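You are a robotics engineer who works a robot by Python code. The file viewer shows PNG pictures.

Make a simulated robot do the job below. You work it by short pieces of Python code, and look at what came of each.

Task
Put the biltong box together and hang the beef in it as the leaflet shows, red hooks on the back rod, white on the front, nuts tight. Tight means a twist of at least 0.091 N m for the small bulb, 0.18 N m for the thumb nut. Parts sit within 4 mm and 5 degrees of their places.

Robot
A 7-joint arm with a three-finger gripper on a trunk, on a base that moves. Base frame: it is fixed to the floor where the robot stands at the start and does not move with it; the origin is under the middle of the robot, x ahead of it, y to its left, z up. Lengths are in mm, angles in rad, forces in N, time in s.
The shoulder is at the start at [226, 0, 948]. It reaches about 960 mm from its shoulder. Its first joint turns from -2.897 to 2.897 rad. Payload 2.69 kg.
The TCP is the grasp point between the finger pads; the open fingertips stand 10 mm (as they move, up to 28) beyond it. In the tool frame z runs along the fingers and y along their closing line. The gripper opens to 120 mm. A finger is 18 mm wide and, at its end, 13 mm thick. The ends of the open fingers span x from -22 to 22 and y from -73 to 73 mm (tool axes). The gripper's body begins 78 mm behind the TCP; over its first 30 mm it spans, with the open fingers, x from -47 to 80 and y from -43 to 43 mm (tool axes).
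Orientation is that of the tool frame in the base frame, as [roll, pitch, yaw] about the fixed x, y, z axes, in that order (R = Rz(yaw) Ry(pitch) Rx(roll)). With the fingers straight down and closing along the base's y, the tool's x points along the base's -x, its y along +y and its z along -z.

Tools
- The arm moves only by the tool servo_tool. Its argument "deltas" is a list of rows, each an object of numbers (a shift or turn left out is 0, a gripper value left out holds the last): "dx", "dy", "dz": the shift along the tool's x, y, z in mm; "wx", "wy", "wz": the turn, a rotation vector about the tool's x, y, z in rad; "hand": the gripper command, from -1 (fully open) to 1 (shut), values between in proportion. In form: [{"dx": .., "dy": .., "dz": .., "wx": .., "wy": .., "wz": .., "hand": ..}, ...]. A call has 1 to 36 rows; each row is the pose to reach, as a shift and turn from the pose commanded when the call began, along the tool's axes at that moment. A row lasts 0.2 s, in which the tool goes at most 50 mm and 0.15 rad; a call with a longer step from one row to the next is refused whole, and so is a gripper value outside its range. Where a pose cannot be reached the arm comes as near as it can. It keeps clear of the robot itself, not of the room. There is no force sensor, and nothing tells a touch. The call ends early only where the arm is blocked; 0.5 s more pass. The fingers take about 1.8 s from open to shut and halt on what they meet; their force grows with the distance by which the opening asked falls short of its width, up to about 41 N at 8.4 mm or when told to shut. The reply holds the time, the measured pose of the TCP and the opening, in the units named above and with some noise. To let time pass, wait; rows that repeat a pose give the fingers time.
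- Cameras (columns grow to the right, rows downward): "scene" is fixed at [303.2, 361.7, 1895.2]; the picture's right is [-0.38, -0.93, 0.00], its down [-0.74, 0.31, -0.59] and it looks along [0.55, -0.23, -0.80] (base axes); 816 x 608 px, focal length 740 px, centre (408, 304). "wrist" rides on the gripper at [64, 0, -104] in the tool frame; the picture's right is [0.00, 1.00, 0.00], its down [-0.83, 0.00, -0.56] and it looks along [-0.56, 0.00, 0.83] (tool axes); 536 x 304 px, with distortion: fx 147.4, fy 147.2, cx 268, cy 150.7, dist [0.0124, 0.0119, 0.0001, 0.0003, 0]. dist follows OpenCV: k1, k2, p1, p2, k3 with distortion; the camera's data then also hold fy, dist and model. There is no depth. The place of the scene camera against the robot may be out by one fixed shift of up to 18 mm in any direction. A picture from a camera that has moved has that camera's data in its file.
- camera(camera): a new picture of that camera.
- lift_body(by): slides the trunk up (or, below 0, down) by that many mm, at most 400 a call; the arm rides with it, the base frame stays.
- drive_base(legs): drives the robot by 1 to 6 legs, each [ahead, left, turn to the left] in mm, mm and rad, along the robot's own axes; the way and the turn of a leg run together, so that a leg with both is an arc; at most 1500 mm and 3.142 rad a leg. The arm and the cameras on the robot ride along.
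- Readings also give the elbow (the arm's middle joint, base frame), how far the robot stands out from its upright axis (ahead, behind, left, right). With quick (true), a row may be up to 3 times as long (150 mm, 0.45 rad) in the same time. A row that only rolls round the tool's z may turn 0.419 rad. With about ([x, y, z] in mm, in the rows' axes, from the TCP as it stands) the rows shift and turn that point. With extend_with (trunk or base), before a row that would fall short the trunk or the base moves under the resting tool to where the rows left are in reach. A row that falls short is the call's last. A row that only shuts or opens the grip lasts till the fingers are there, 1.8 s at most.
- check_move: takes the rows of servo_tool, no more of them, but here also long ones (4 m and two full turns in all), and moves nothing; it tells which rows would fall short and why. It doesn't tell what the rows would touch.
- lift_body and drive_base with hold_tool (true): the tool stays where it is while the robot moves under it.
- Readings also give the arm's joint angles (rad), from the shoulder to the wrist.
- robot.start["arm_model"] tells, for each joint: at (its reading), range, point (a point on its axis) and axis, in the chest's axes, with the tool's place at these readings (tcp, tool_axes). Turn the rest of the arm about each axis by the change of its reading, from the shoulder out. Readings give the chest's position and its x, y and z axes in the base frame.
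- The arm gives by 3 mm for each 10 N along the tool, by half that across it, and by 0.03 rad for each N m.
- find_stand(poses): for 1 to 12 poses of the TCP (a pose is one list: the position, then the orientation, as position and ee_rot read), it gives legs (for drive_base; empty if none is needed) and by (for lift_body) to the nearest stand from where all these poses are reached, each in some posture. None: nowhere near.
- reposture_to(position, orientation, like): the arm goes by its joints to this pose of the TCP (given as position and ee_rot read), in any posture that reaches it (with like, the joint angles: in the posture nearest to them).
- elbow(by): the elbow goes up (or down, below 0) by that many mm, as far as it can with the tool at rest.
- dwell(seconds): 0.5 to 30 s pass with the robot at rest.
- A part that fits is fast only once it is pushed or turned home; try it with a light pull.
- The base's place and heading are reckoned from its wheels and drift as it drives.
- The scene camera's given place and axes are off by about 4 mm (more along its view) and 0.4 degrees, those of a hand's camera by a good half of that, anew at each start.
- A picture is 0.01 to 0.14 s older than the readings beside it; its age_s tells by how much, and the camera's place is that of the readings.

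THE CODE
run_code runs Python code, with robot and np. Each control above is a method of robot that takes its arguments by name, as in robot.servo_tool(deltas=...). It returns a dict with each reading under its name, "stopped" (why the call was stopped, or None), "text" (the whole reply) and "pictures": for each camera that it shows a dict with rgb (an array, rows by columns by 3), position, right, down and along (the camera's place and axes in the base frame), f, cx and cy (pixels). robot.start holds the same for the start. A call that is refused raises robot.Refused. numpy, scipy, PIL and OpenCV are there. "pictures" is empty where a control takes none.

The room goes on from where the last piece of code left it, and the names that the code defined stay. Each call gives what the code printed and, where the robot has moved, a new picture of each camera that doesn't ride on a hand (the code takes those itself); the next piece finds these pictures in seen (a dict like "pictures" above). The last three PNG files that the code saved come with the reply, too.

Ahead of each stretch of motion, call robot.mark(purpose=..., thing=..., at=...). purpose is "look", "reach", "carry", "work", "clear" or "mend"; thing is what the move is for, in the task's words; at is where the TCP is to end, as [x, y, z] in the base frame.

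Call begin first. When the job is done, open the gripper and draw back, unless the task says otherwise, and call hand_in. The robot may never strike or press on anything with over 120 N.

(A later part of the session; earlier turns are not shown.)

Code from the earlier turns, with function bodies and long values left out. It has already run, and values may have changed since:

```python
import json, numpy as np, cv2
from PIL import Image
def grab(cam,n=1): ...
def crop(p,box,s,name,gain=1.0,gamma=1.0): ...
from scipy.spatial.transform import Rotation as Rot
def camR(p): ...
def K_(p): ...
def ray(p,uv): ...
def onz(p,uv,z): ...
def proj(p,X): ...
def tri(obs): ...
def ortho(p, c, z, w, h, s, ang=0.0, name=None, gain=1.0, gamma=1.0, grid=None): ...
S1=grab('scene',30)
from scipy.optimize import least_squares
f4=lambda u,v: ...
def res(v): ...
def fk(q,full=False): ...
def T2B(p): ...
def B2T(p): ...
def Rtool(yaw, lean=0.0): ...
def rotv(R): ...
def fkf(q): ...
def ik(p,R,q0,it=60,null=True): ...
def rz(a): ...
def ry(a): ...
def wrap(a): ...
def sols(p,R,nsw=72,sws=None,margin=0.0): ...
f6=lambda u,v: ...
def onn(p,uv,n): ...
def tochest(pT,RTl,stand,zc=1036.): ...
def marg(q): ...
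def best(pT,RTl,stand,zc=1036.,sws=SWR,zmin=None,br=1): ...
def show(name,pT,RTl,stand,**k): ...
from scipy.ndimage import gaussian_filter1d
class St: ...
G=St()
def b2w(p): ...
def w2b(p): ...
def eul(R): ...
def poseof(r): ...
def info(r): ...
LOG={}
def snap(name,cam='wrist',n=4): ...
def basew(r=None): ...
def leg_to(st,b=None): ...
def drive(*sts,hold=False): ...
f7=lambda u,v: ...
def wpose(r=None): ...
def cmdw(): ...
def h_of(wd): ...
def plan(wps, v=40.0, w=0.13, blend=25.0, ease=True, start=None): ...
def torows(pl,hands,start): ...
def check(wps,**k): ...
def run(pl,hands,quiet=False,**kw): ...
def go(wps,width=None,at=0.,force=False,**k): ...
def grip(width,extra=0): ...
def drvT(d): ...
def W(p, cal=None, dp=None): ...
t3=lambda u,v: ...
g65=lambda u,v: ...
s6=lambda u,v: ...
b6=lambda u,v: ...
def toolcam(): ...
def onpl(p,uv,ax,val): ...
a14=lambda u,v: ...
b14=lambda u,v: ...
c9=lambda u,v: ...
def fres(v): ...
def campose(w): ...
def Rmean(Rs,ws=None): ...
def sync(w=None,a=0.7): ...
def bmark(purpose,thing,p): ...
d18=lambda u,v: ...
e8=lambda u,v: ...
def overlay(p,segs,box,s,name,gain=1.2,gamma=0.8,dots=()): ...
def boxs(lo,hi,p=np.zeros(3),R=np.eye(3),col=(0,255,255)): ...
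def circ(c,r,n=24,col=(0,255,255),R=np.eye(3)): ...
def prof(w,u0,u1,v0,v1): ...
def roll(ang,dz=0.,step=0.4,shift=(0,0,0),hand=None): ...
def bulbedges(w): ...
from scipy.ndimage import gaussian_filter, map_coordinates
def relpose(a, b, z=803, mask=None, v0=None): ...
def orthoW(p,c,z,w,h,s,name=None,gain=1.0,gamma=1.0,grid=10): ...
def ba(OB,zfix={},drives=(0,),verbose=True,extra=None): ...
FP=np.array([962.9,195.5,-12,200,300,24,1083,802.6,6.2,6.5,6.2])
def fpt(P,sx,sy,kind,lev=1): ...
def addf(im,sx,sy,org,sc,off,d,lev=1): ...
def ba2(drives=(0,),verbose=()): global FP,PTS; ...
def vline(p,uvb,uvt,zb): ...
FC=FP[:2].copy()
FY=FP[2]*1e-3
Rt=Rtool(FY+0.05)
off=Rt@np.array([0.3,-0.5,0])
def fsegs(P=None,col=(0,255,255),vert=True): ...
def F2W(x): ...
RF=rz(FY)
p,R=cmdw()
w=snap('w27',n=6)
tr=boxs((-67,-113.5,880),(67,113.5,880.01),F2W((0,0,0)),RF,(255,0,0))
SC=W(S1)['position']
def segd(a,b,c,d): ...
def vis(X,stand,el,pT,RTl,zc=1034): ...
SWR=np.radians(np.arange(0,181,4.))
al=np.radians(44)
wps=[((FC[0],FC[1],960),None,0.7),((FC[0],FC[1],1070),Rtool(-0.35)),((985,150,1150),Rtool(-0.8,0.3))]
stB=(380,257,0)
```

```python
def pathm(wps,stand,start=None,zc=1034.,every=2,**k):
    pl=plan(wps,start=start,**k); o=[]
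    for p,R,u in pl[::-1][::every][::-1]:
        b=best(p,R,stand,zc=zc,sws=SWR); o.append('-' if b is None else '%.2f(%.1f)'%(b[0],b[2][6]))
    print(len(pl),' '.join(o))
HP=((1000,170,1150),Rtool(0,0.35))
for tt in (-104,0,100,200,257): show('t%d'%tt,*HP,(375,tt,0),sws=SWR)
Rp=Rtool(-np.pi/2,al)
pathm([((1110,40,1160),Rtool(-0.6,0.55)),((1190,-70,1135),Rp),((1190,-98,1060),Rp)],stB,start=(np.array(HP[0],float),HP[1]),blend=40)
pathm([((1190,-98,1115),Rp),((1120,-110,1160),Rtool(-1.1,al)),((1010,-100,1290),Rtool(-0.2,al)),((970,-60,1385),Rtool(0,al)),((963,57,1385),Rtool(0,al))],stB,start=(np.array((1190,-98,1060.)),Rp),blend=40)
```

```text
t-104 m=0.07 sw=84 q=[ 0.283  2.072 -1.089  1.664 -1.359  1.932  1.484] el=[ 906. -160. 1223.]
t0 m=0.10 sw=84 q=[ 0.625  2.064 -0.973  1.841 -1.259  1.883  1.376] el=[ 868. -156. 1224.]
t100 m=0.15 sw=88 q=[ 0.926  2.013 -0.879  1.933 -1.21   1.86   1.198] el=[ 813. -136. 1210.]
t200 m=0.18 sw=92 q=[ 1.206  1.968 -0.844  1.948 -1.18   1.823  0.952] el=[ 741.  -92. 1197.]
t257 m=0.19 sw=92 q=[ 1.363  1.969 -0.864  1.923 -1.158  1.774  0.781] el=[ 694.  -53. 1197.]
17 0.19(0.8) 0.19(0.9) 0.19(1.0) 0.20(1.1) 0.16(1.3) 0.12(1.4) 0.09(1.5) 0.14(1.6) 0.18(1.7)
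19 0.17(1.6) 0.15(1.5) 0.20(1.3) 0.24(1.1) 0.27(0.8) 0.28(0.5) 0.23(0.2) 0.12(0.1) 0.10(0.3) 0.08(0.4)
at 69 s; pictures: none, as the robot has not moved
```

```python
HP=((1000,170,1160),Rtool(0,0.38))
bmark('clear','drip tray',HP[0])
r=go([((FC[0],FC[1],960),None,0.7),((FC[0],FC[1],1070),Rtool(0,0.1)),HP],blend=50)
w=snap('w28',n=6); sync(w)
bmark('reach','side panel',(1190,-98,1060))
r=drive(stB,hold=True); G.cal['drv'][G.drive]=G.cal['drv'][G.drive-1].copy(); print(r['text'])
w=snap('w29',n=8); sync(w)
a=overlay(LOG['w28'],fsegs()+tr,(0,0,536,304),3,'a.png',1.0,0.9)
a=overlay(w,fsegs(),(0,0,536,304),3,'b.png',1.0,0.9)
```

```text
t=71.9 stop=None TCP(w)=[ 999.5  168.3 1159.6] zax=[ 0.368  0.    -0.93 ] yaw=-0.000 grip=30.3 q=[ 0.316  2.169 -1.134  1.641 -1.302  1.859  1.442] elbow(w)=[ 884. -166. 1250.] chestz=1032 base=[384.4, 9.2, 0.286]
   meas-cmd [-0.5 -1.7 -0.4] [ 0.001  0.003 -0.   ]
   read-cmd [-0.5 -1.7 -0.4]  cam-cmd [-0.9 -3.1 -1.5] [ 0.001  0.002 -0.002]
t=79.6 stop=None TCP(w)=[ 997.1  181.  1160.7] zax=[ 0.371  0.003 -0.929] yaw=0.007 grip=30.3 q=[ 1.192  1.798 -0.707  1.915 -1.307  2.019  0.857] elbow(w)=[ 754.  -41. 1137.] chestz=1033 base=[282.7, 366.9, 0.298]
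base(w) [378.086 267.555  -0.   ]
time_s: 79.6
position: [899.8, 466.2, 1160.7]
ee_rot: [-3.141, -0.38, 0.305]
grip_width: 30.3
joint angles: [1.192, 1.798, -0.707, 1.915, -1.307, 2.019, 0.857]
elbow: [732.7, 182.0, 1137.4]
trunk travel left (down, up): [-609.0, 4.0]
robot x, y, heading: [282.7, 366.9, 0.298]
stands out: [657.0, 306.0, 306.0, 384.0]
chest position: [403.4, 404.7, 1032.7]
chest axes: [[0.954, 0.2997, 0.0], [-0.2997, 0.954, -0.0005], [-0.0002, 0.0005, 1.0]]
at 80 s; pictures: scene, a.png, b.png
```

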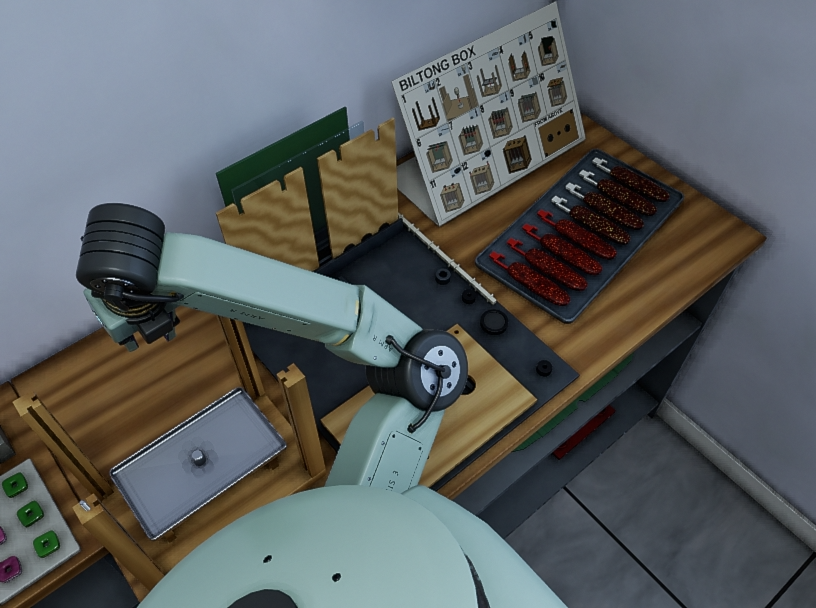

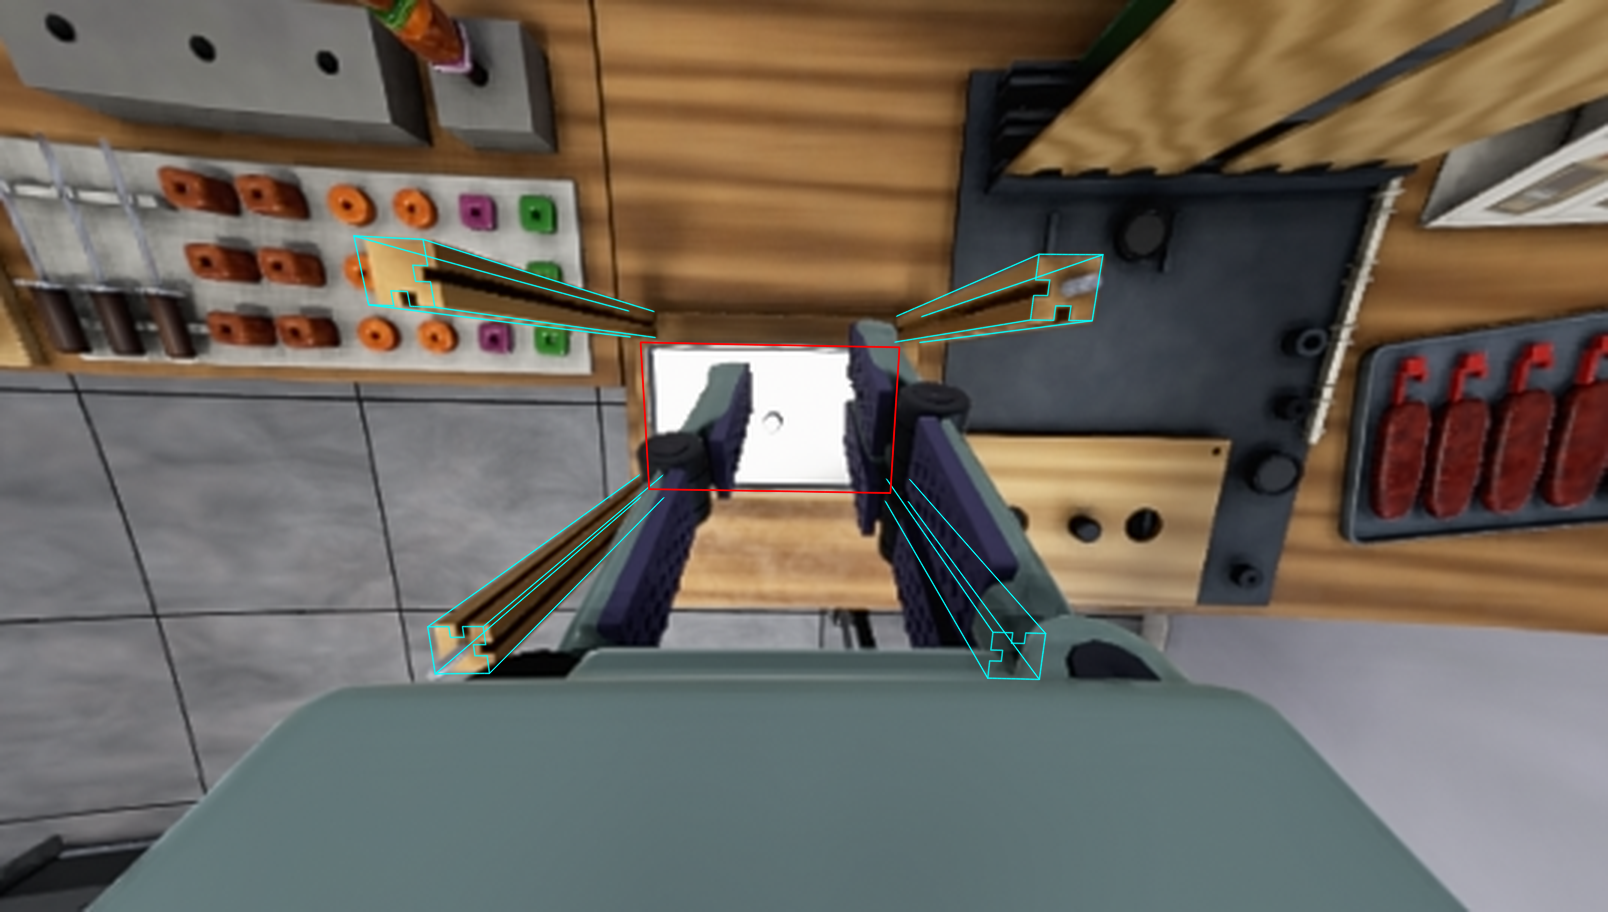

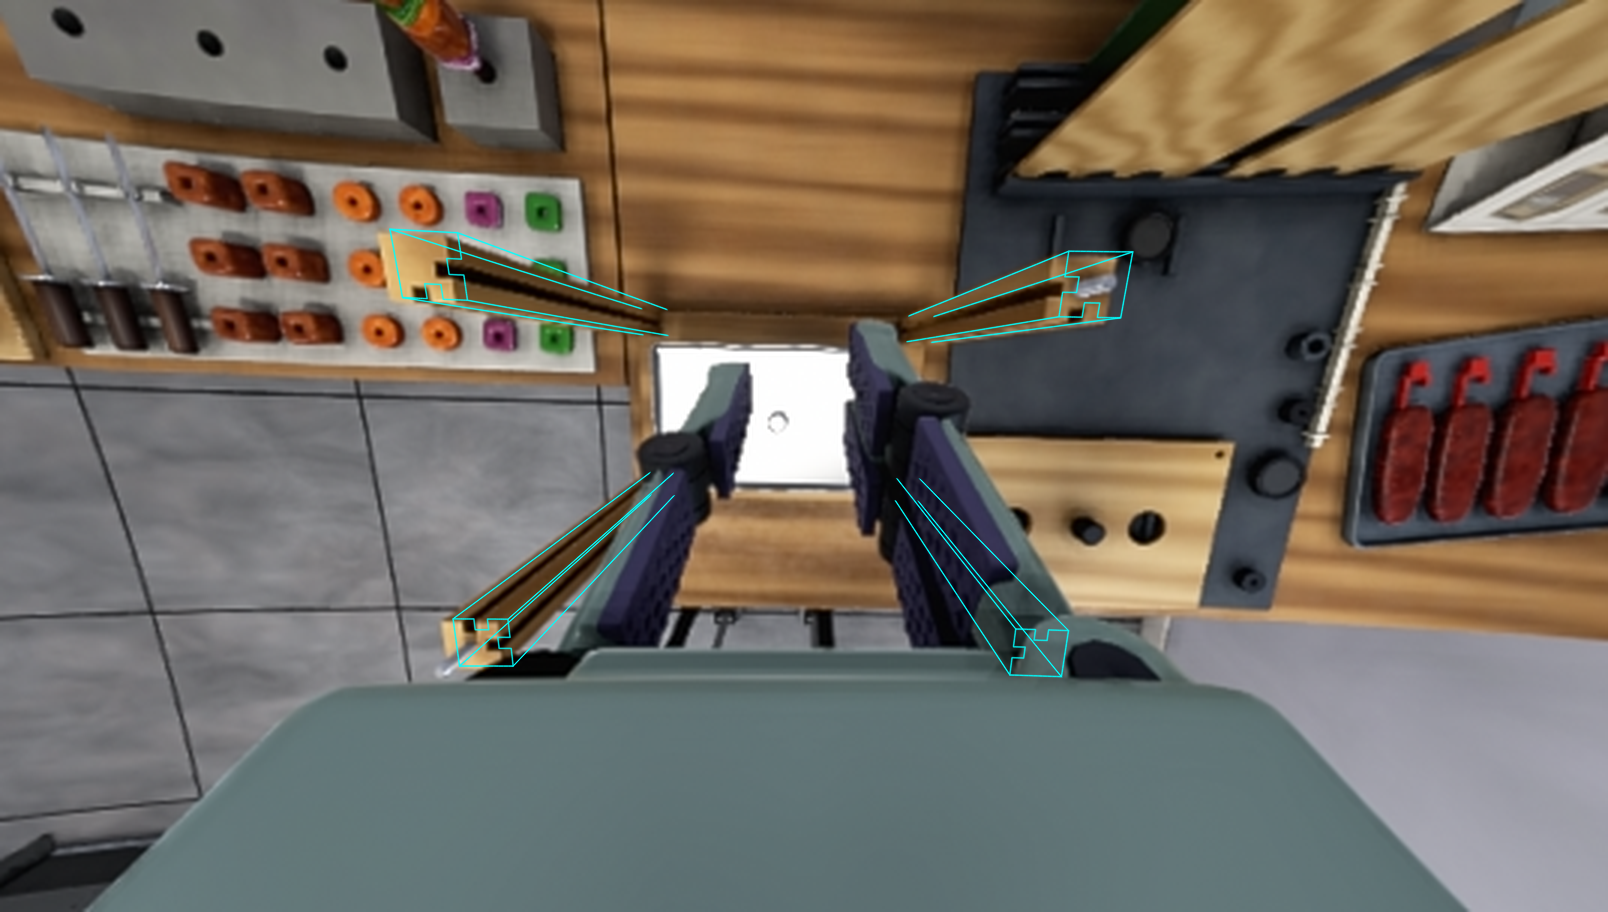

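```python
def raybox(o,X,bx,eps=0.6):
    c,R,lo,hi=bx; o_=(o-c)@R; d=(X-o)@R; L=np.linalg.norm(d,axis=1); d=d/L[:,None]; d[np.abs(d)<1e-9]=1e-9
    t1=(np.array(lo)-o_)/d; t2=(np.array(hi)-o_)/d; tn=np.minimum(t1,t2).max(1); tf=np.maximum(t1,t2).min(1)
    return (tn<tf-0.05)&(tf>0)&(tn<L-eps)
def fboxes(P=None,shrink=0.15):
    P=FP if P is None else P; c=np.array([P[0],P[1],0]); R=rz(P[2]*1e-3); o=[]
    for sx in (1,-1):
        for sy in (1,-1):
            x=sorted([sx*P[3]/2,sx*(P[3]/2-P[5])]); y=sorted([sy*P[4]/2,sy*(P[4]/2-P[5])])
            o.append((c,R,(x[0]+shrink,y[0]+shrink,P[7]),(x[1]-shrink,y[1]-shrink,P[6]-shrink)))
    for sx,sy in ((1,-1),(-1,1)):
        x=sx*(P[3]/2-P[5]/2); y=sy*(P[4]/2-P[5]/2); o.append((c,R,(x-4,y-4,P[6]),(x+4,y+4,P[6]+24)))
    o.append((c,R,(-69,-116,868),(69,116,882)))
    return o
def gripmask(wd):
    tc=toolcam(); m=np.zeros((304,536),np.uint8); m[213:]=1; h=wd/2; zt=29 if wd<90 else 20
    for sg,hx in ((-1,11),(1,24)):
        for (z0,y0a,y0b),(z1,y1a,y1b) in (((zt,h-1.5,h+15),(zt-50,h-1,h+19)),((zt-42,h-1,h+20),(zt-62,h-1,h+20)),((zt-55,h,h+18),(-80,14,45))):
            P=np.array([(x,sg*y,z) for x in (-hx,hx) for z,ys in ((z0,(y0a,y0b)),(z1,(y1a,y1b))) for y in ys],float)
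            cv2.fillConvexPoly(m,cv2.convexHull(proj(tc,P).round().astype(np.int32)),1)
    return cv2.dilate(m,np.ones((5,5),np.uint8))>0
def fedges(P=None):
    P=FP if P is None else P; S=[]
    for sx in (1,-1):
        for sy in (1,-1):
            ks=['c00','c10','smo','sbo','sbi','smi','c11','lmi','lbi','lbo','lmo','c01','c00']
            Q=[fpt(P,sx,sy,k) for k in ks]; S+=list(zip(Q,Q[1:]))
            S+=[(fpt(P,sx,sy,k,0),fpt(P,sx,sy,k)) for k in ('c00','c10','c11','c01')]
    return S
def findedges(p,q,segs,boxes=(),mask=None,r=2.,sp=2.,thr=6.,maxn=14,sig=0.5):
    img=np.stack([gaussian_filter(np.sqrt(np.clip(p['rgb'][...,i],0,255))*16,sig) for i in range(3)],-1); Hh,Ww=img.shape[:2]; out=[]
    ss=np.arange(-r-.5,r+.51,0.25)
    for j,sg in enumerate(segs):
        a,b=np.array(sg[0],float),np.array(sg[1],float)
        if min((a-q['position'])@q['along'],(b-q['position'])@q['along'])<20: continue
        L=np.linalg.norm(proj(q,a)-proj(q,b))
        if L<2.2: continue
        n=int(np.clip((L-2)/sp,1,maxn)); m_=min(1.2/L,0.5); f=np.linspace(m_,1-m_,n+2)[1:-1] if n<3 else np.linspace(m_,1-m_,n)
        X=a+f[:,None]*(b-a); ok=np.ones(len(f),bool)
        for bx in boxes: ok&=~raybox(q['position'],X,bx)
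        uv=proj(q,X); tg=proj(q,X+(b-a)*1e-3)-uv; tg/=np.linalg.norm(tg,axis=1)[:,None]; nr=np.c_[-tg[:,1],tg[:,0]]
        ok&=(uv[:,0]>r+3)&(uv[:,0]<Ww-r-3)&(uv[:,1]>r+3)&(uv[:,1]<Hh-r-3)
        for i in np.nonzero(ok)[0]:
            if mask is not None and mask[int(uv[i,1]),int(uv[i,0])]: continue
            pts=uv[i]-0.5+ss[:,None]*nr[i]
            pr=np.stack([map_coordinates(img[...,c],[pts[:,1],pts[:,0]],order=1) for c in range(3)],-1)
            g=np.linalg.norm(pr[4:]-pr[:-4],axis=1)/np.sqrt(3); g=gaussian_filter1d(g,1.0,mode='nearest'); k=g.argmax()
            if k==0 or k==len(g)-1 or g[k]<thr: continue
            d=0.5*(g[k-1]-g[k+1])/(g[k-1]-2*g[k]+g[k+1]); s=ss[k+2]+0.25*d
            out.append((j,f[i],uv[i]+s*nr[i],nr[i],min(1.,g[k]/25.)))
    return out
def eres(q,segs,E):
    X=np.array([np.array(segs[j][0])*(1-f)+np.array(segs[j][1])*f for j,f,*_ in E])
    return ((proj(q,X)-np.array([e[2] for e in E]))*np.array([e[3] for e in E])).sum(1)
def moved(q,v,p0):
    o=dict(q); Rd=cv2.Rodrigues(np.array(v[3:],float)*1e-3)[0]; o['position']=p0+Rd@(q['position']-p0)+v[:3]; o['right'],o['down'],o['along']=(Rd@camR(q)).T; return o
def fitcam(p,segs=None,boxes=None,wd=None,v0=np.zeros(6),sig=(8,8,1.5,2.5,2.5,12),rs=(5,3,2,1.5),mask=None,q=None):
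    segs=segs or fedges(); boxes=fboxes() if boxes is None else boxes; q=q or W(p); p0=q['position'].copy(); v=np.array(v0,float)
    if mask is None and p['cam']=='wrist': mask=gripmask(wd if wd is not None else G.last['grip_width'])
    for r in rs:
        E=findedges(p,moved(q,v,p0),segs,boxes,mask,r); wt=np.array([e[4] for e in E])
        s=least_squares(lambda v:np.r_[eres(moved(q,v,p0),segs,E)*wt/(0.25*r),v/np.array(sig)],v,loss='cauchy'); v=s.x
    e=eres(moved(q,v,p0),segs,E); print('fit',v.round(2),'n',len(E),'med',np.median(np.abs(e)).round(2),'sd',np.sqrt(np.diag(np.linalg.inv(s.jac.T@s.jac))).round(2))
    return v,moved(q,v,p0)
v28,q28=fitcam(LOG['w28'],wd=30.3,sig=(2,2,2,3,3,3))
v29,q29=fitcam(LOG['w29'],wd=30.3,v0=[0,-6,0,0,0,0],sig=(8,8,2,3,3,12))
v23,q23=fitcam(LOG['w23'],wd=17,sig=(2,2,2,3,3,3),boxes=fboxes()+[(np.array([963,196,0.]),np.eye(3),(-74,-120,1095),(74,120,1108))])
def ov(p,q,segs,box,s,name=None,gain=1.1,gamma=0.85,dots=()):
    d=dict(q); d['rgb']=p['rgb']; d.pop('cam',None); return overlay(d,segs,box,s,name,gain,gamma,dots)
a=ov(LOG['w29'],q29,fedges(),(115,65,215,115),7); b=ov(LOG['w29'],q29,fedges(),(295,65,395,115),7)
Image.fromarray(np.hstack([a,b])).save('a.png')
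```

```text
fit [-0.26  1.47  2.17  0.25 -1.21  0.25] n 133 med 0.22 sd [0.38 0.67 0.23 2.29 1.57 0.72]
fit [ 1.32 -5.51  0.61 -0.45 -1.29  1.32] n 135 med 0.23 sd [0.39 0.7  0.2  2.34 1.59 0.8 ]
fit [ 0.06  0.34  0.55 -0.71  0.05  3.56] n 94 med 0.22 sd [0.25 0.53 0.08 1.97 1.21 0.69]
at 80 s; pictures: a.png
```

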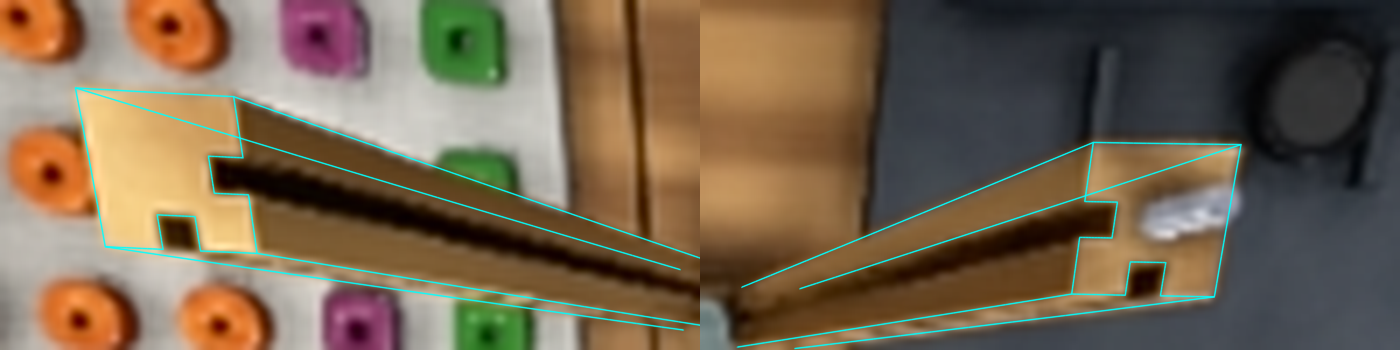

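```python
def toolfrom(q):
    tc=toolcam(); R=camR(q)@camR(tc).T; return q['position']-R@tc['position'],R
def setdrv(d):
    G.cal['drv'][G.drive]=np.array(d,float); G.Rw,G.tw=drvT(G.cal['drv'][G.drive])
def reloc(p,q,a=1.0,ah=None,belief=0.8):
    # q: fitted camera of picture p (taken at the present pose)
    pt,Rt_=toolfrom(q); pr,Rr=poseof(G.last); pc,Rc_=campose(p); pb=(pr+pc)/2; Rb_=Rmean([Rr,Rc_])
    d=G.cal['drv'][G.drive].copy(); dh=Rot.from_matrix(Rt_@(G.Rw@Rb_).T).as_rotvec()[2]; d[2]+=(a if ah is None else ah)*dh
    old=b2w(pb); Rw,tw=drvT(d); d[:2]+=(old+a*(pt-old)-(Rw@pb+tw))[:2]; setdrv(d); print('drv',d*[1,1,1e3])
    if G.cmd is None: G.cmd=(pb,Rb_)
    print('   fit-cmd',(pt-cmdw()[0]).round(1),Rot.from_matrix(Rt_@cmdw()[1].T).as_rotvec().round(4))
    G.cmd=(G.cmd[0]*(1-belief)+belief*w2b(pt),Rmean([G.cmd[1],G.Rw.T@Rt_],[1-belief,belief]))
reloc(LOG['w29'],q29,1.0,0.6)
q=W(S1)
for n in (1186,1189,1192): print(n,[onpl(q,f6(*u),0,n).round(1) for u in [(100,748),(614,466),(278,1325),(717,1055),(703,416),(1166,171),(797,1013),(1190,780)]])
for nm,us in (('green',[(97,503),(878,103)]),('clear',[(190,603),(981,192)])): print(nm,[onz(q,f6(*u),1070).round(1) for u in us])
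wps=[((1110,40,1180),Rtool(-0.6,0.55)),((1190,-60,1150),Rp),((1191,-85,1122),Rp)]
print(check(wps,blend=40))
```

```text
drv [ 1.324 -6.65   0.384]
   fit-cmd [0.  0.  0.1] [-0.    -0.002  0.   ]
1186 [array([1186. ,  -19.6, 1072.8]), array([1186. , -177.3, 1072.8]), array([1186. ,  -20.2,  824. ]), array([1186. , -180.8,  823.7]), array([1186. , -206.3, 1073.1]), array([1186. , -366.6, 1070. ]), array([1186. , -211.3,  820.4]), array([1186. , -371.3,  815.8])]
1189 [array([1189. ,  -20.6, 1069.6]), array([1189. , -178.9, 1069.6]), array([1189. ,  -21.3,  819.9]), array([1189. , -182.5,  819.5]), array([1189. , -208.1, 1070. ]), array([1189. , -369. , 1066.8]), array([1189. , -213.1,  816.2]), array([1189. , -373.7,  811.6])]
1192 [array([1192. ,  -21.7, 1066.4]), array([1192. , -180.6, 1066.4]), array([1192. ,  -22.3,  815.7]), array([1192. , -184.1,  815.4]), array([1192. , -209.9, 1066.8]), array([1192. , -371.4, 1063.6]), array([1192. , -214.9,  812.1]), array([1192. , -376.1,  807.4])]
green [array([1265.2,  -66.3, 1070. ]), array([1261.9, -322.5, 1070. ])]
clear [array([1217.8,  -65.2, 1070. ]), array([1212.6, -321.2, 1070. ])]
(16, 'every row is in reach')
at 80 s; pictures: scene
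```

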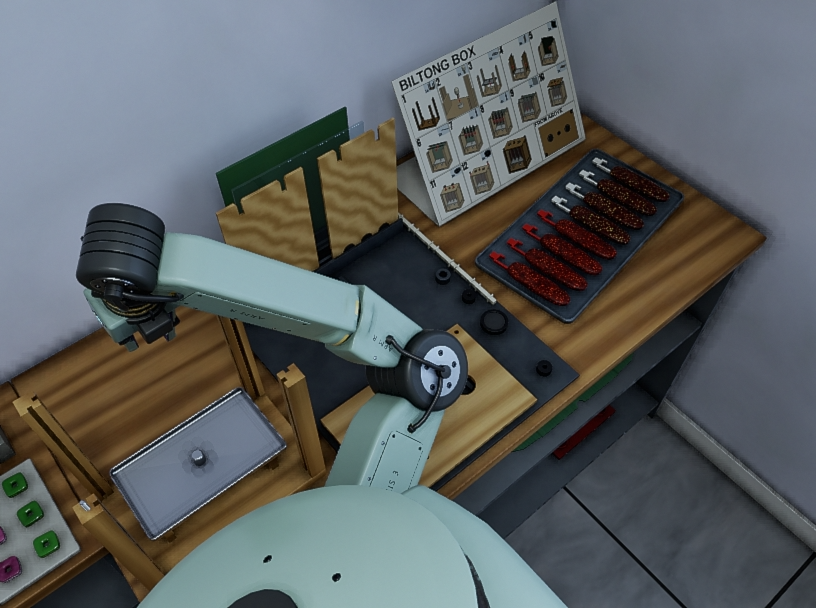

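```python
def obst():
    o=[]
    for sx in (1,-1):
        for sy in (1,-1):
            c=F2W((sx*87,sy*137,0)); o.append((np.r_[c[:2],800],np.r_[c[:2],1085+(22 if sx*sy<0 else 0)-10],17))
    return o
def armclear(p,R,stand,el,zc=1034,extra=()):
    n,t,h=stand; sh=np.array([n+226.5*np.cos(h),t+226.5*np.sin(h),zc]); wr=np.array(p)-235*R[:,2]
    return min(min(segd(a,b,sh,el)-48,segd(a,b,el,wr)-45,segd(a,b,el,el)-68,segd(a,b,wr,wr)-62)-r for a,b,r in obst()+list(extra))
def swrange(p,R,stand,zc=1034,extra=(),step=8):
    pc,Rc_,c,Rb=tochest(p,R,stand,zc); o=[]
    for s,q,el in sols(pc,Rc_,sws=np.radians(np.arange(0,181,step))):
        if q[5]>0: e=c+Rb@el; o.append('%d:z%d m%.2f c%d'%(np.degrees(s)+.5,e[2],marg(np.r_[q[:6],0]),armclear(p,R,stand,e,zc,extra)))
    return ' | '.join(o)
st=basew()
for p,R,u in plan(wps+[((1189,-100,1060),Rp)],blend=40)[1::3]+[((1189,-100,1060),Rp,0),((1189,-288,1060),Rp,0)]: print(np.round(p),swrange(p,R,st))
```

```text
[1021.  146. 1164.] 80:z1239 m0.05 c185 | 88:z1213 m0.13 c164 | 96:z1187 m0.19 c142 | 104:z1161 m0.08 c116
[1088.   66. 1176.] 80:z1239 m0.03 c169 | 88:z1213 m0.12 c150 | 96:z1187 m0.18 c126 | 104:z1162 m0.07 c98
[1131.   14. 1172.] 80:z1231 m0.05 c135 | 88:z1206 m0.14 c111 | 96:z1180 m0.09 c86
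[1162.  -25. 1161.] 80:z1216 m0.08 c85 | 88:z1193 m0.05 c62
[1190.  -74. 1133.] 64:z1225 m0.01 c69 | 72:z1208 m0.08 c52 | 80:z1190 m0.08 c34 | 88:z1172 m0.02 c16
[1189. -100. 1060.] 56:z1218 m0.02 c65 | 64:z1199 m0.09 c50 | 72:z1179 m0.17 c33 | 80:z1158 m0.15 c17 | 88:z1137 m0.09 c0 | 96:z1115 m0.03 c-15
[1189 -100 1060] 56:z1218 m0.02 c65 | 64:z1199 m0.09 c50 | 72:z1179 m0.17 c33 | 80:z1158 m0.15 c17 | 88:z1137 m0.09 c0 | 96:z1115 m0.03 c-15
[1189 -288 1060]
at 80 s; pictures: none, as the robot has not moved
```

```python
r=robot.elbow(by=85); info(r)
r=go(wps,blend=40,width=22)
w=snap('w30',n=8); sync(w); crop(w,(0,0,536,304),3,'a.png',1.2,0.85)
```

```text
t=80.6 stop=None TCP(w)=[ 998.7  173.8 1160.3] zax=[ 0.369  0.002 -0.929] yaw=0.009 grip=30.3 q=[ 1.4    1.993 -0.836  1.911 -1.14   1.759  0.757] elbow(w)=[ 686.  -45. 1200.] chestz=1030 base=[282.8, 366.8, 0.298]
t=84.2 stop=None TCP(w)=[1189.7  -85.  1122.6] zax=[-0.001 -0.693 -0.721] yaw=-1.572 grip=21.5 q=[ 0.853  2.047 -1.606  0.991 -1.937  1.862  1.543] elbow(w)=[ 843.   47. 1196.] chestz=1032 base=[282.8, 366.8, 0.298]
   meas-cmd [-1.3 -0.   0.6] [ 0.002  0.    -0.002]
   read-cmd [-1.3 -0.   0.6]  cam-cmd [-1.2  0.7 -2.1] [ 0.003 -0.001 -0.002]
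at 84 s; pictures: scene, a.png
```

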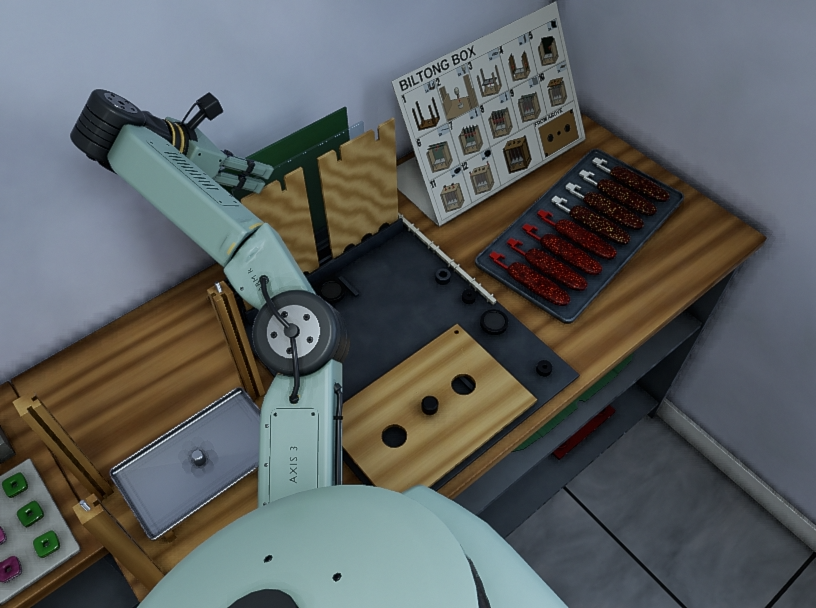

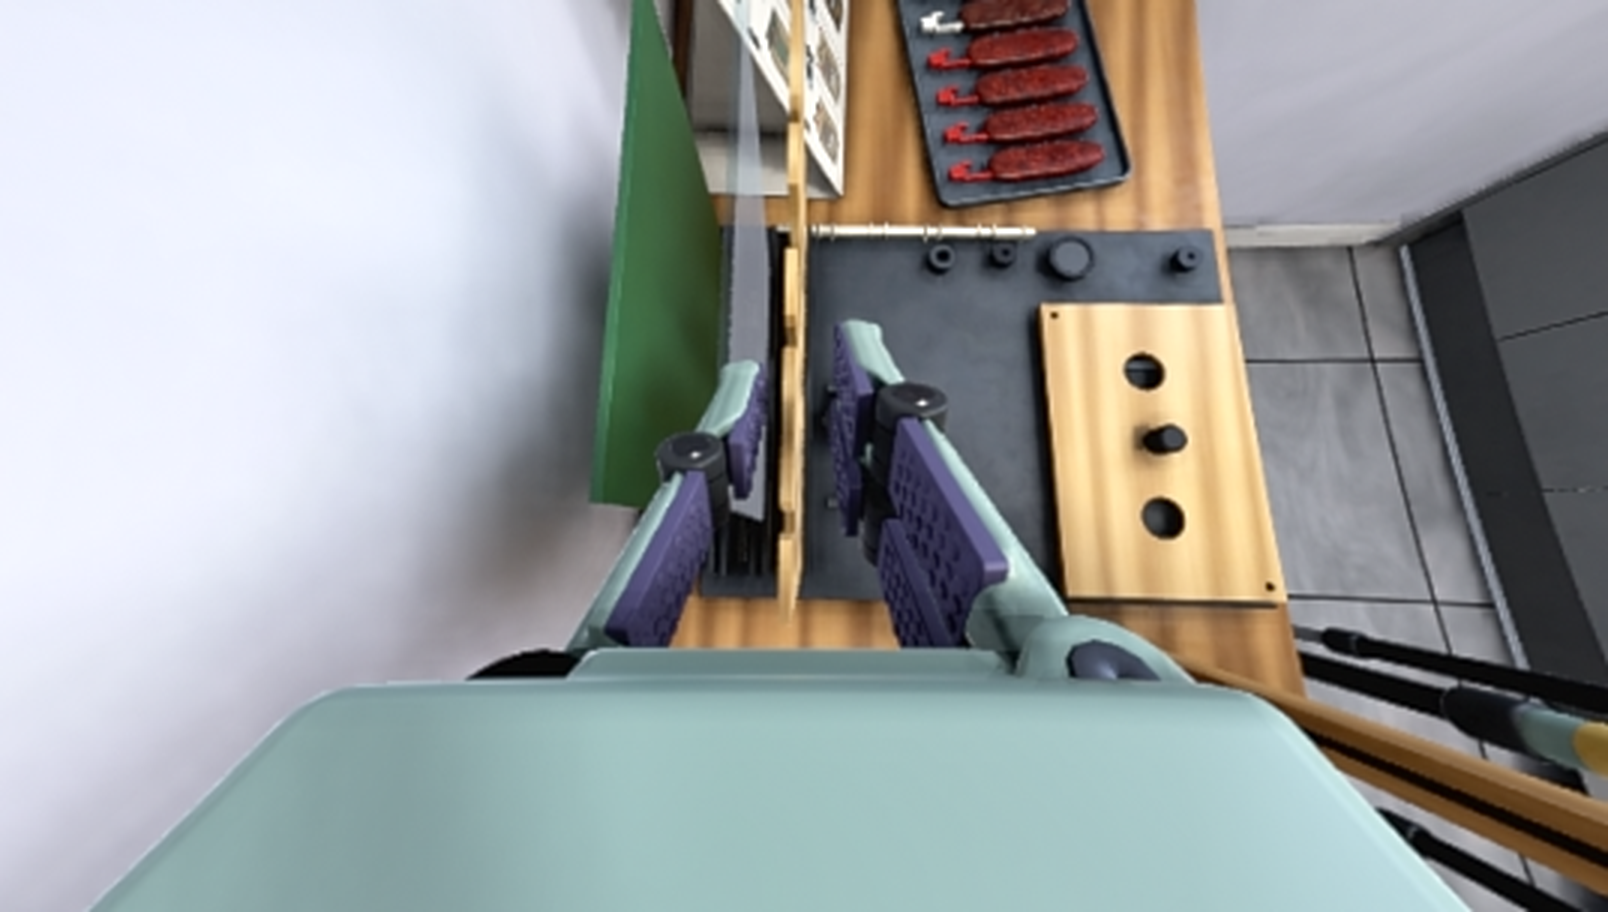

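```python
crop(w,(190,60,300,215),9,'a.png',1.25,0.7)
q=W(w); qs=W(S1)
for nm,a,b in [('TL',t3(785,626),f6(97,742)),('TR',t3(791,248),f6(610,460)),('green TL',t3(590,501),f6(94,498)),('clearTL',t3(715,513),f6(187,598))]:
    print(nm,tri([(q,a),(qs,b)]))
```

```text
TL (array([1194.628,  -22.403, 1065.987]), [array([-0. ,  0.1]), array([0.1, 0. ])])
TR (array([1193.858, -179.798, 1066.274]), [array([-0.1, -1.1]), array([-0.4,  0.7])])
green TL (array([1271.219,  -68.442, 1066.063]), [array([-0.2,  0.2]), array([0.2, 0. ])])
clearTL (array([1221.286,  -65.06 , 1068.986]), [array([ 0.4, -0.9]), array([-0.7,  0.1])])
at 84 s; pictures: a.png
```

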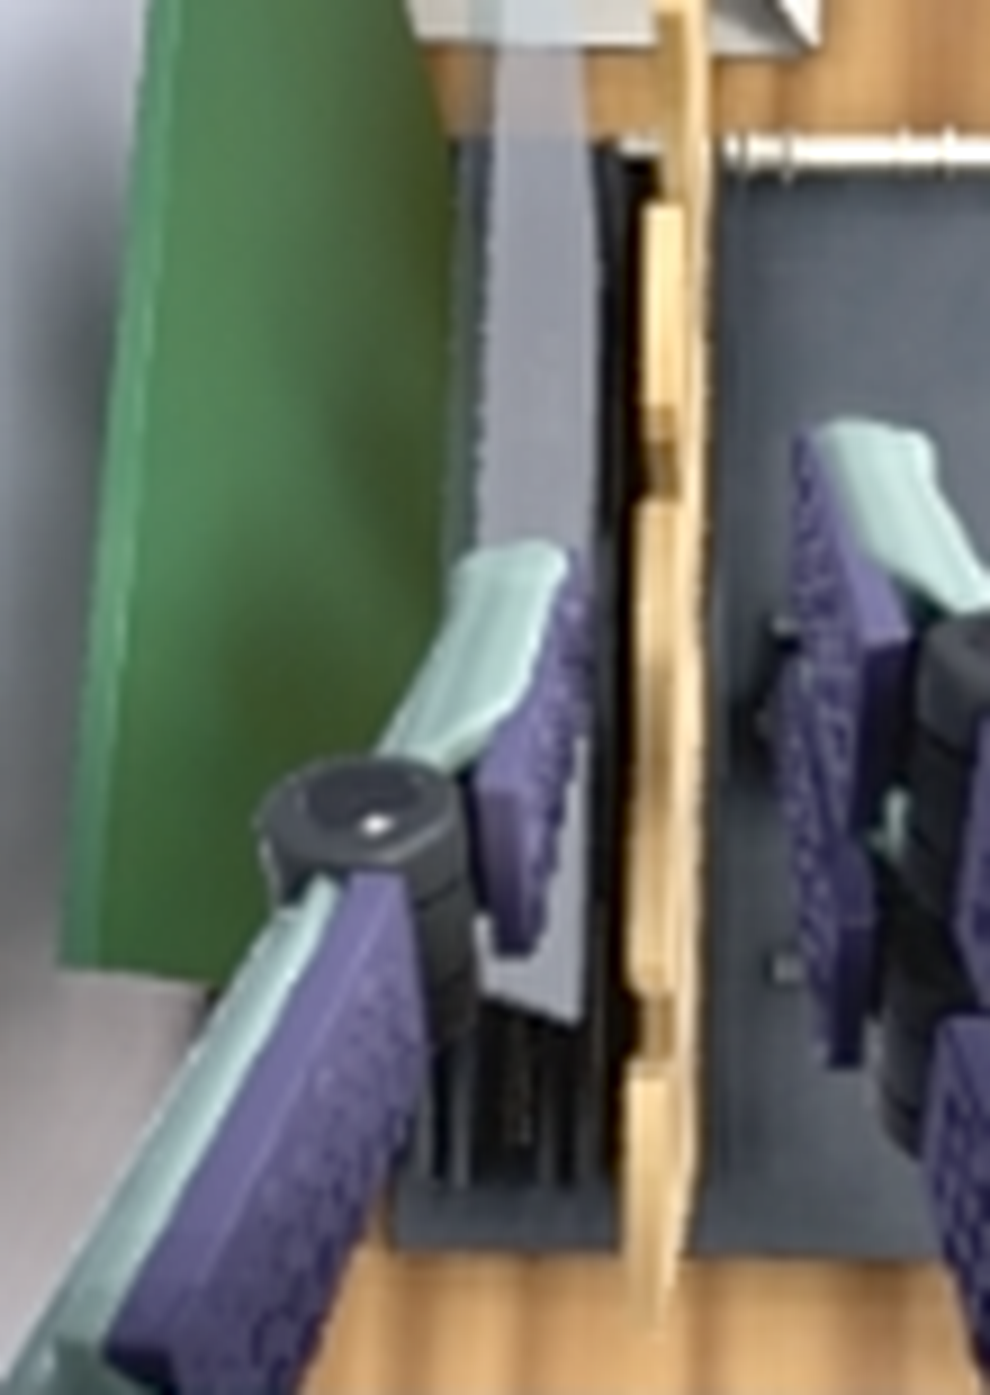

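```python
w=snap('w30b',n=40)
a=overlay(w,[],(225,160,275,210),12,None,4.0,0.6)
b=overlay(LOG['w28'],[],(320,15,370,65),12,None,4.0,0.6)
c=overlay(S1,[],(218,268,268,318),12,None,4.0,0.6)
d=overlay(S1,[],(295,222,345,272),12,None,4.0,0.6)
Image.fromarray(np.vstack([np.hstack([a,b]),np.hstack([c,d])])).save('a.png')
```

```text
at 84 s; pictures: a.png
```

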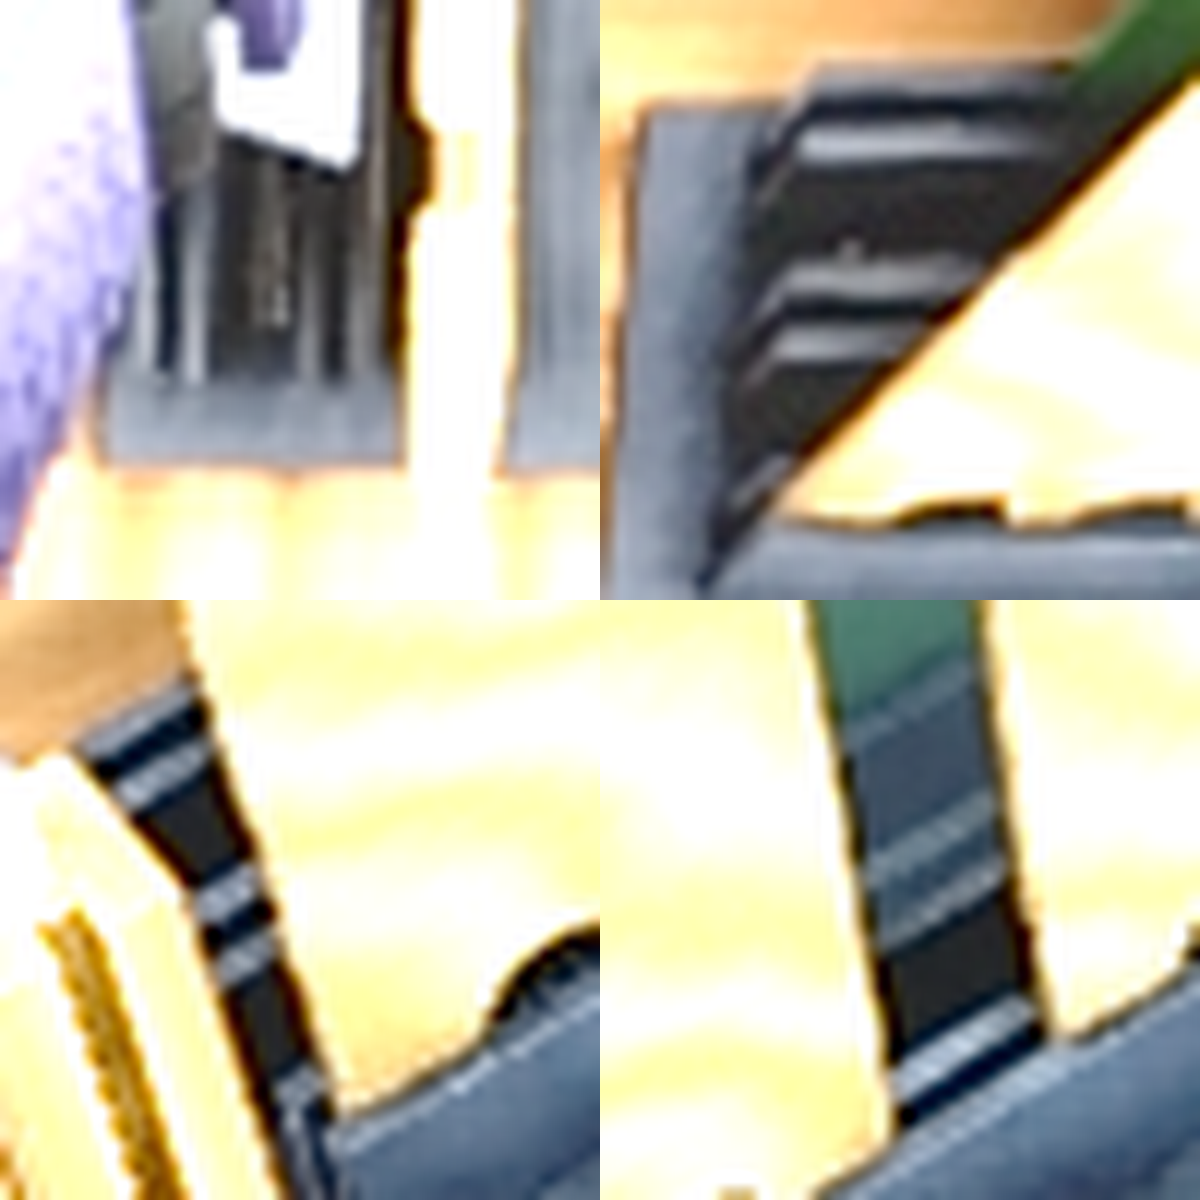

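```python
Rp=Rtool(-np.pi/2-0.008,al)
r=go([((1193.6,-97,1102),Rp),((1193.6,-101.2,1058),Rp,0.6)],width=14,v=18,blend=12)
w=snap('w31',n=8); sync(w,0.5); crop(w,(190,20,330,215),6,'a.png',1.2,0.75)
```

```text
t=86.1 stop=None TCP(w)=[1195.3 -101.5 1059.1] zax=[-0.004 -0.693 -0.721] yaw=-1.576 grip=13.5 q=[ 0.895  1.965 -1.639  1.07  -1.963  1.805  1.625] elbow(w)=[ 842.   26. 1169.] chestz=1032 base=[282.8, 366.8, 0.298]
   meas-cmd [ 1.7 -0.3  1.1] [0.002 0.    0.002]
   read-cmd [ 1.7 -0.3  1.1]  cam-cmd [ 1.  -0.5 -0.4] [ 0.003 -0.001 -0.002]
at 86 s; pictures: scene, a.png
```

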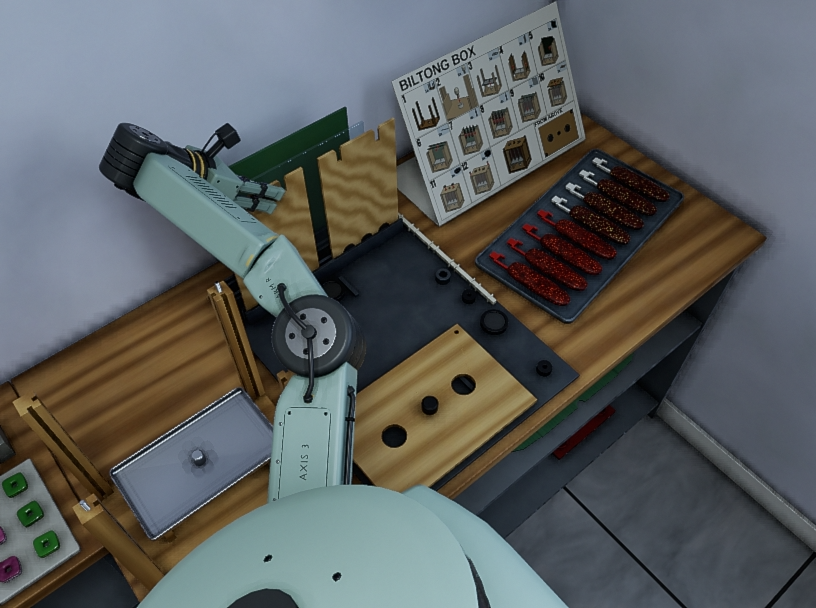

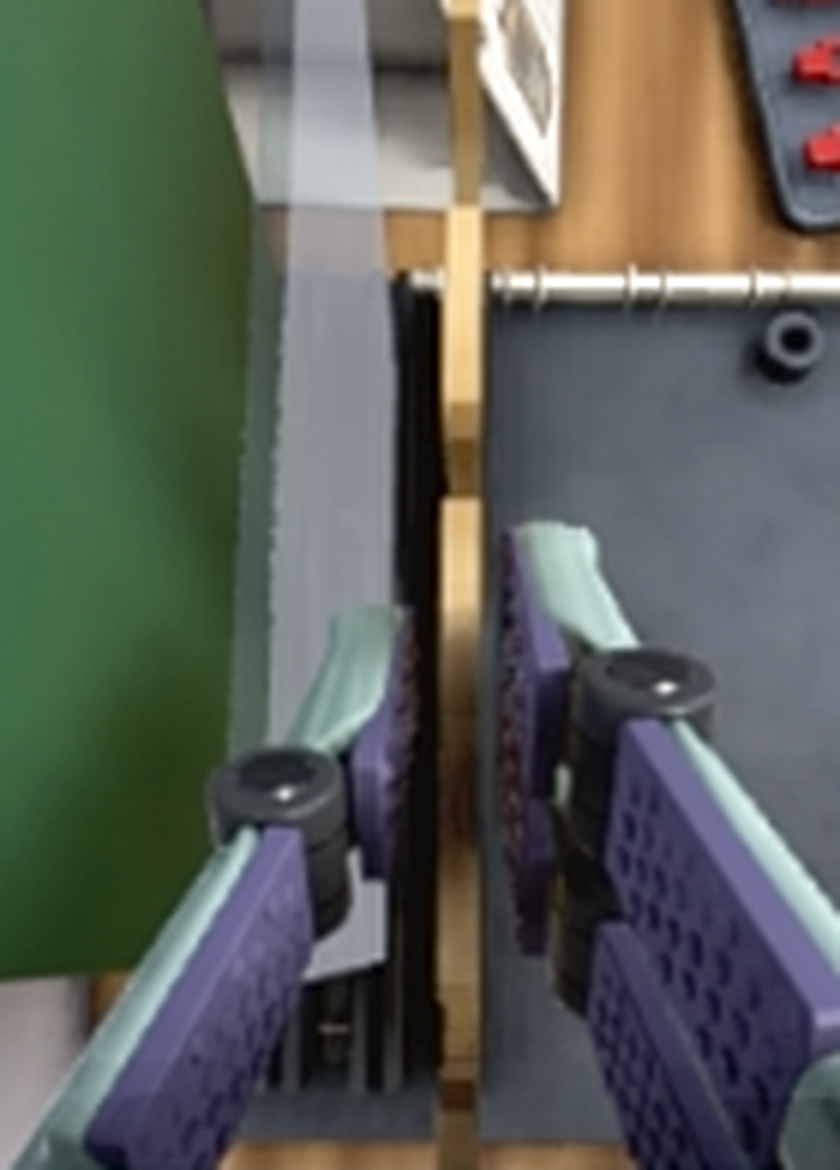

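```python
r=grip(0)
w=snap('w32',n=6); sync(w,0.0)
SRp=F2W((0,-137.1,0)); Ri=Rtool(FY,al)
bmark('carry','side panel',(SRp[0],SRp[1],1075))
wps=[((1193.6,-101.2,1122),None,0.5),((1120,-105,1165),Rtool(-1.25,al)),((1010,-100,1290),Rtool(-0.25,al)),((968,-50,1382),Ri),((SRp[0],SRp[1],1382),Ri,0.6),((SRp[0],SRp[1],1368),Ri,0.5)]
print(check(wps,blend=24))
for p,R,u in plan(wps,blend=24)[2::3]: print(np.round(p),swrange(p,R,basew(),step=10))
```

```text
t=87.1 stop=None TCP(w)=[1195.  -101.5 1059.1] zax=[-0.01  -0.694 -0.72 ] yaw=-1.571 grip=5.2 q=[ 0.895  1.965 -1.639  1.07  -1.963  1.805  1.618] elbow(w)=[ 842.   26. 1169.] chestz=1032 base=[282.8, 366.8, 0.298]
   read-cmd [ 0.7 -0.1  0.9]  cam-cmd [ 0.5 -0.6 -0.9] [0.001 0.004 0.001]
(23, "would fall short: row 17, 18, 19, 20, 21, 22, 23 (row 17: the arm would meet the robot's body; short by 5.0 mm and 0.017 rad; no clear posture reaches the last pose from here; it does with the base 0.0 mm ahead and 100.0 to the left; it does with the tool turned by [0.175, 0.052, 0.175] rad about the base axes; with extend_with the robot looks for a place from which the rows are in reach)")
[1194. -101. 1098.] 60:z1217 m0.03 c62 | 70:z1196 m0.11 c42 | 80:z1173 m0.14 c21 | 90:z1150 m0.06 c0 | 100:z1127 m0.00 c-21 | 180:z1016 m0.02 c-3
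[1138. -104. 1155.] 80:z1209 m0.11 c104 | 90:z1179 m0.10 c79 | 100:z1149 m0.01 c54
[1086. -103. 1203.] 80:z1234 m0.04 c177 | 90:z1203 m0.15 c159 | 100:z1171 m0.18 c138 | 110:z1141 m0.07 c115
[1044. -102. 1251.] 90:z1227 m0.08 c215 | 100:z1198 m0.18 c199 | 110:z1170 m0.27 c179 | 120:z1144 m0.16 c157 | 130:z1120 m0.05 c129
[1000.  -88. 1312.] 100:z1233 m0.07 c216 | 110:z1211 m0.15 c214 | 120:z1189 m0.22 c197 | 130:z1170 m0.15 c176 | 140:z1153 m0.04 c153
[ 967.  -28. 1382.] 110:z1257 m0.00 c216 | 120:z1241 m0.06 c210 | 130:z1226 m0.11 c192 | 140:z1214 m0.00 c171
[ 962.   43. 1381.] 110:z1257 m0.01 c216 | 120:z1241 m0.07 c204 | 130:z1227 m0.06 c182
at 87 s; pictures: scene
```

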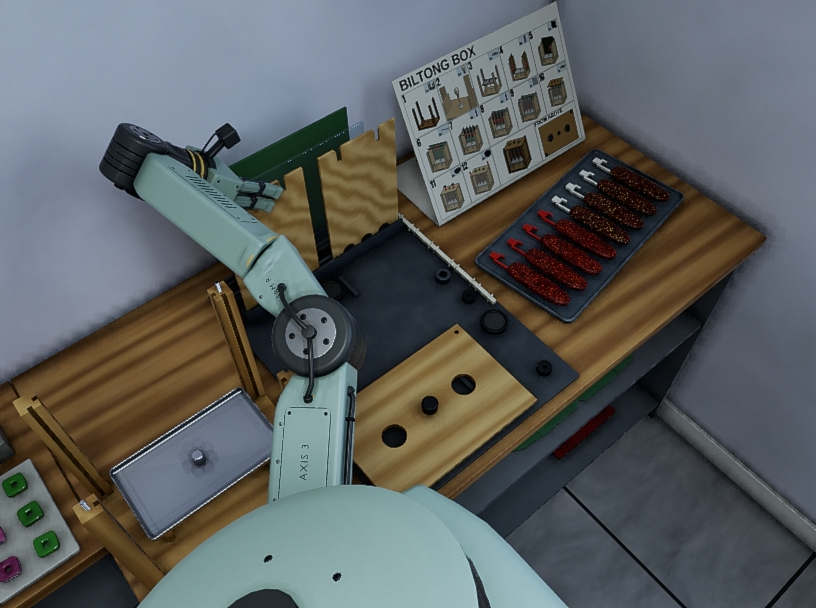

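```python
def short(t): return t if 'every' in t else t[t.find('('):t.find('(')+150]
for P in [(963,57,1340),(963,57,1355),(963,57,1368),(1000,57,1368),(1050,57,1368),(1100,57,1368),(963,0,1368),(963,-60,1368),(1050,-50,1382),(1050,0,1382)]:
    n,t=check([((1193.6,-101.2,1122),None),((1120,-105,1165),Rtool(-1.25,al)),((max(P[0],1010),-100,1290),Rtool(-0.25,al)),(P,Ri)],blend=24); b=best(P,Ri,basew(),sws=SWR)
    print(P,short(t),None if b is None else (b[2].round(2),b[3].round()))
def fs(poses):
    r=robot.find_stand(poses=[list(w2b(p))+list(eul(G.Rw.T@R)) for p,R in poses]); return r['text']
print(fs([((SRp[0],SRp[1],z),Ri) for z in (1382,1300,1200,1075)]))
```

```text
(963, 57, 1340) every row is in reach (array([ 1.56,  2.  , -0.5 ,  1.61, -1.27,  1.8 ,  0.43]), array([ 626.,  -54., 1213.]))
(963, 57, 1355) every row is in reach (array([ 1.5 ,  2.01, -0.47,  1.55, -1.31,  1.87,  0.43]), array([ 643.,  -50., 1217.]))
(963, 57, 1368) every row is in reach (array([ 1.49,  2.04, -0.47,  1.5 , -1.31,  1.88,  0.41]), array([ 646.,  -44., 1227.]))
(1000, 57, 1368) every row is in reach (array([ 1.38,  2.04, -0.5 ,  1.44, -1.41,  1.89,  0.4 ]), array([ 682.,  -38., 1225.]))
(1050, 57, 1368) every row is in reach (array([ 1.24,  2.04, -0.55,  1.34, -1.53,  1.89,  0.35]), array([ 725.,  -24., 1225.]))
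(1100, 57, 1368) every row is in reach (array([ 1.1 ,  2.05, -0.61,  1.2 , -1.64,  1.87,  0.29]), array([ 762.,   -4., 1227.]))
(963, 0, 1368) every row is in reach (array([ 1.57,  2.04, -0.53,  1.4 , -1.29,  1.84,  0.25]), array([ 625.,  -48., 1225.]))
(963, -60, 1368) every row is in reach (array([ 1.56,  2.02, -0.55,  1.25, -1.34,  1.85,  0.08]), array([ 627.,  -50., 1220.]))
(1050, -50, 1382) every row is in reach (array([ 1.26,  2.06, -0.56,  1.02, -1.59,  1.89,  0.03]), array([ 717.,  -22., 1233.]))
(1050, 0, 1382) every row is in reach (array([ 1.26,  2.06, -0.56,  1.16, -1.55,  1.89,  0.18]), array([ 718.,  -22., 1232.]))
legs: [[0.0, 0.0, -0.262]]
by: 0.0
at 87 s; pictures: scene
```

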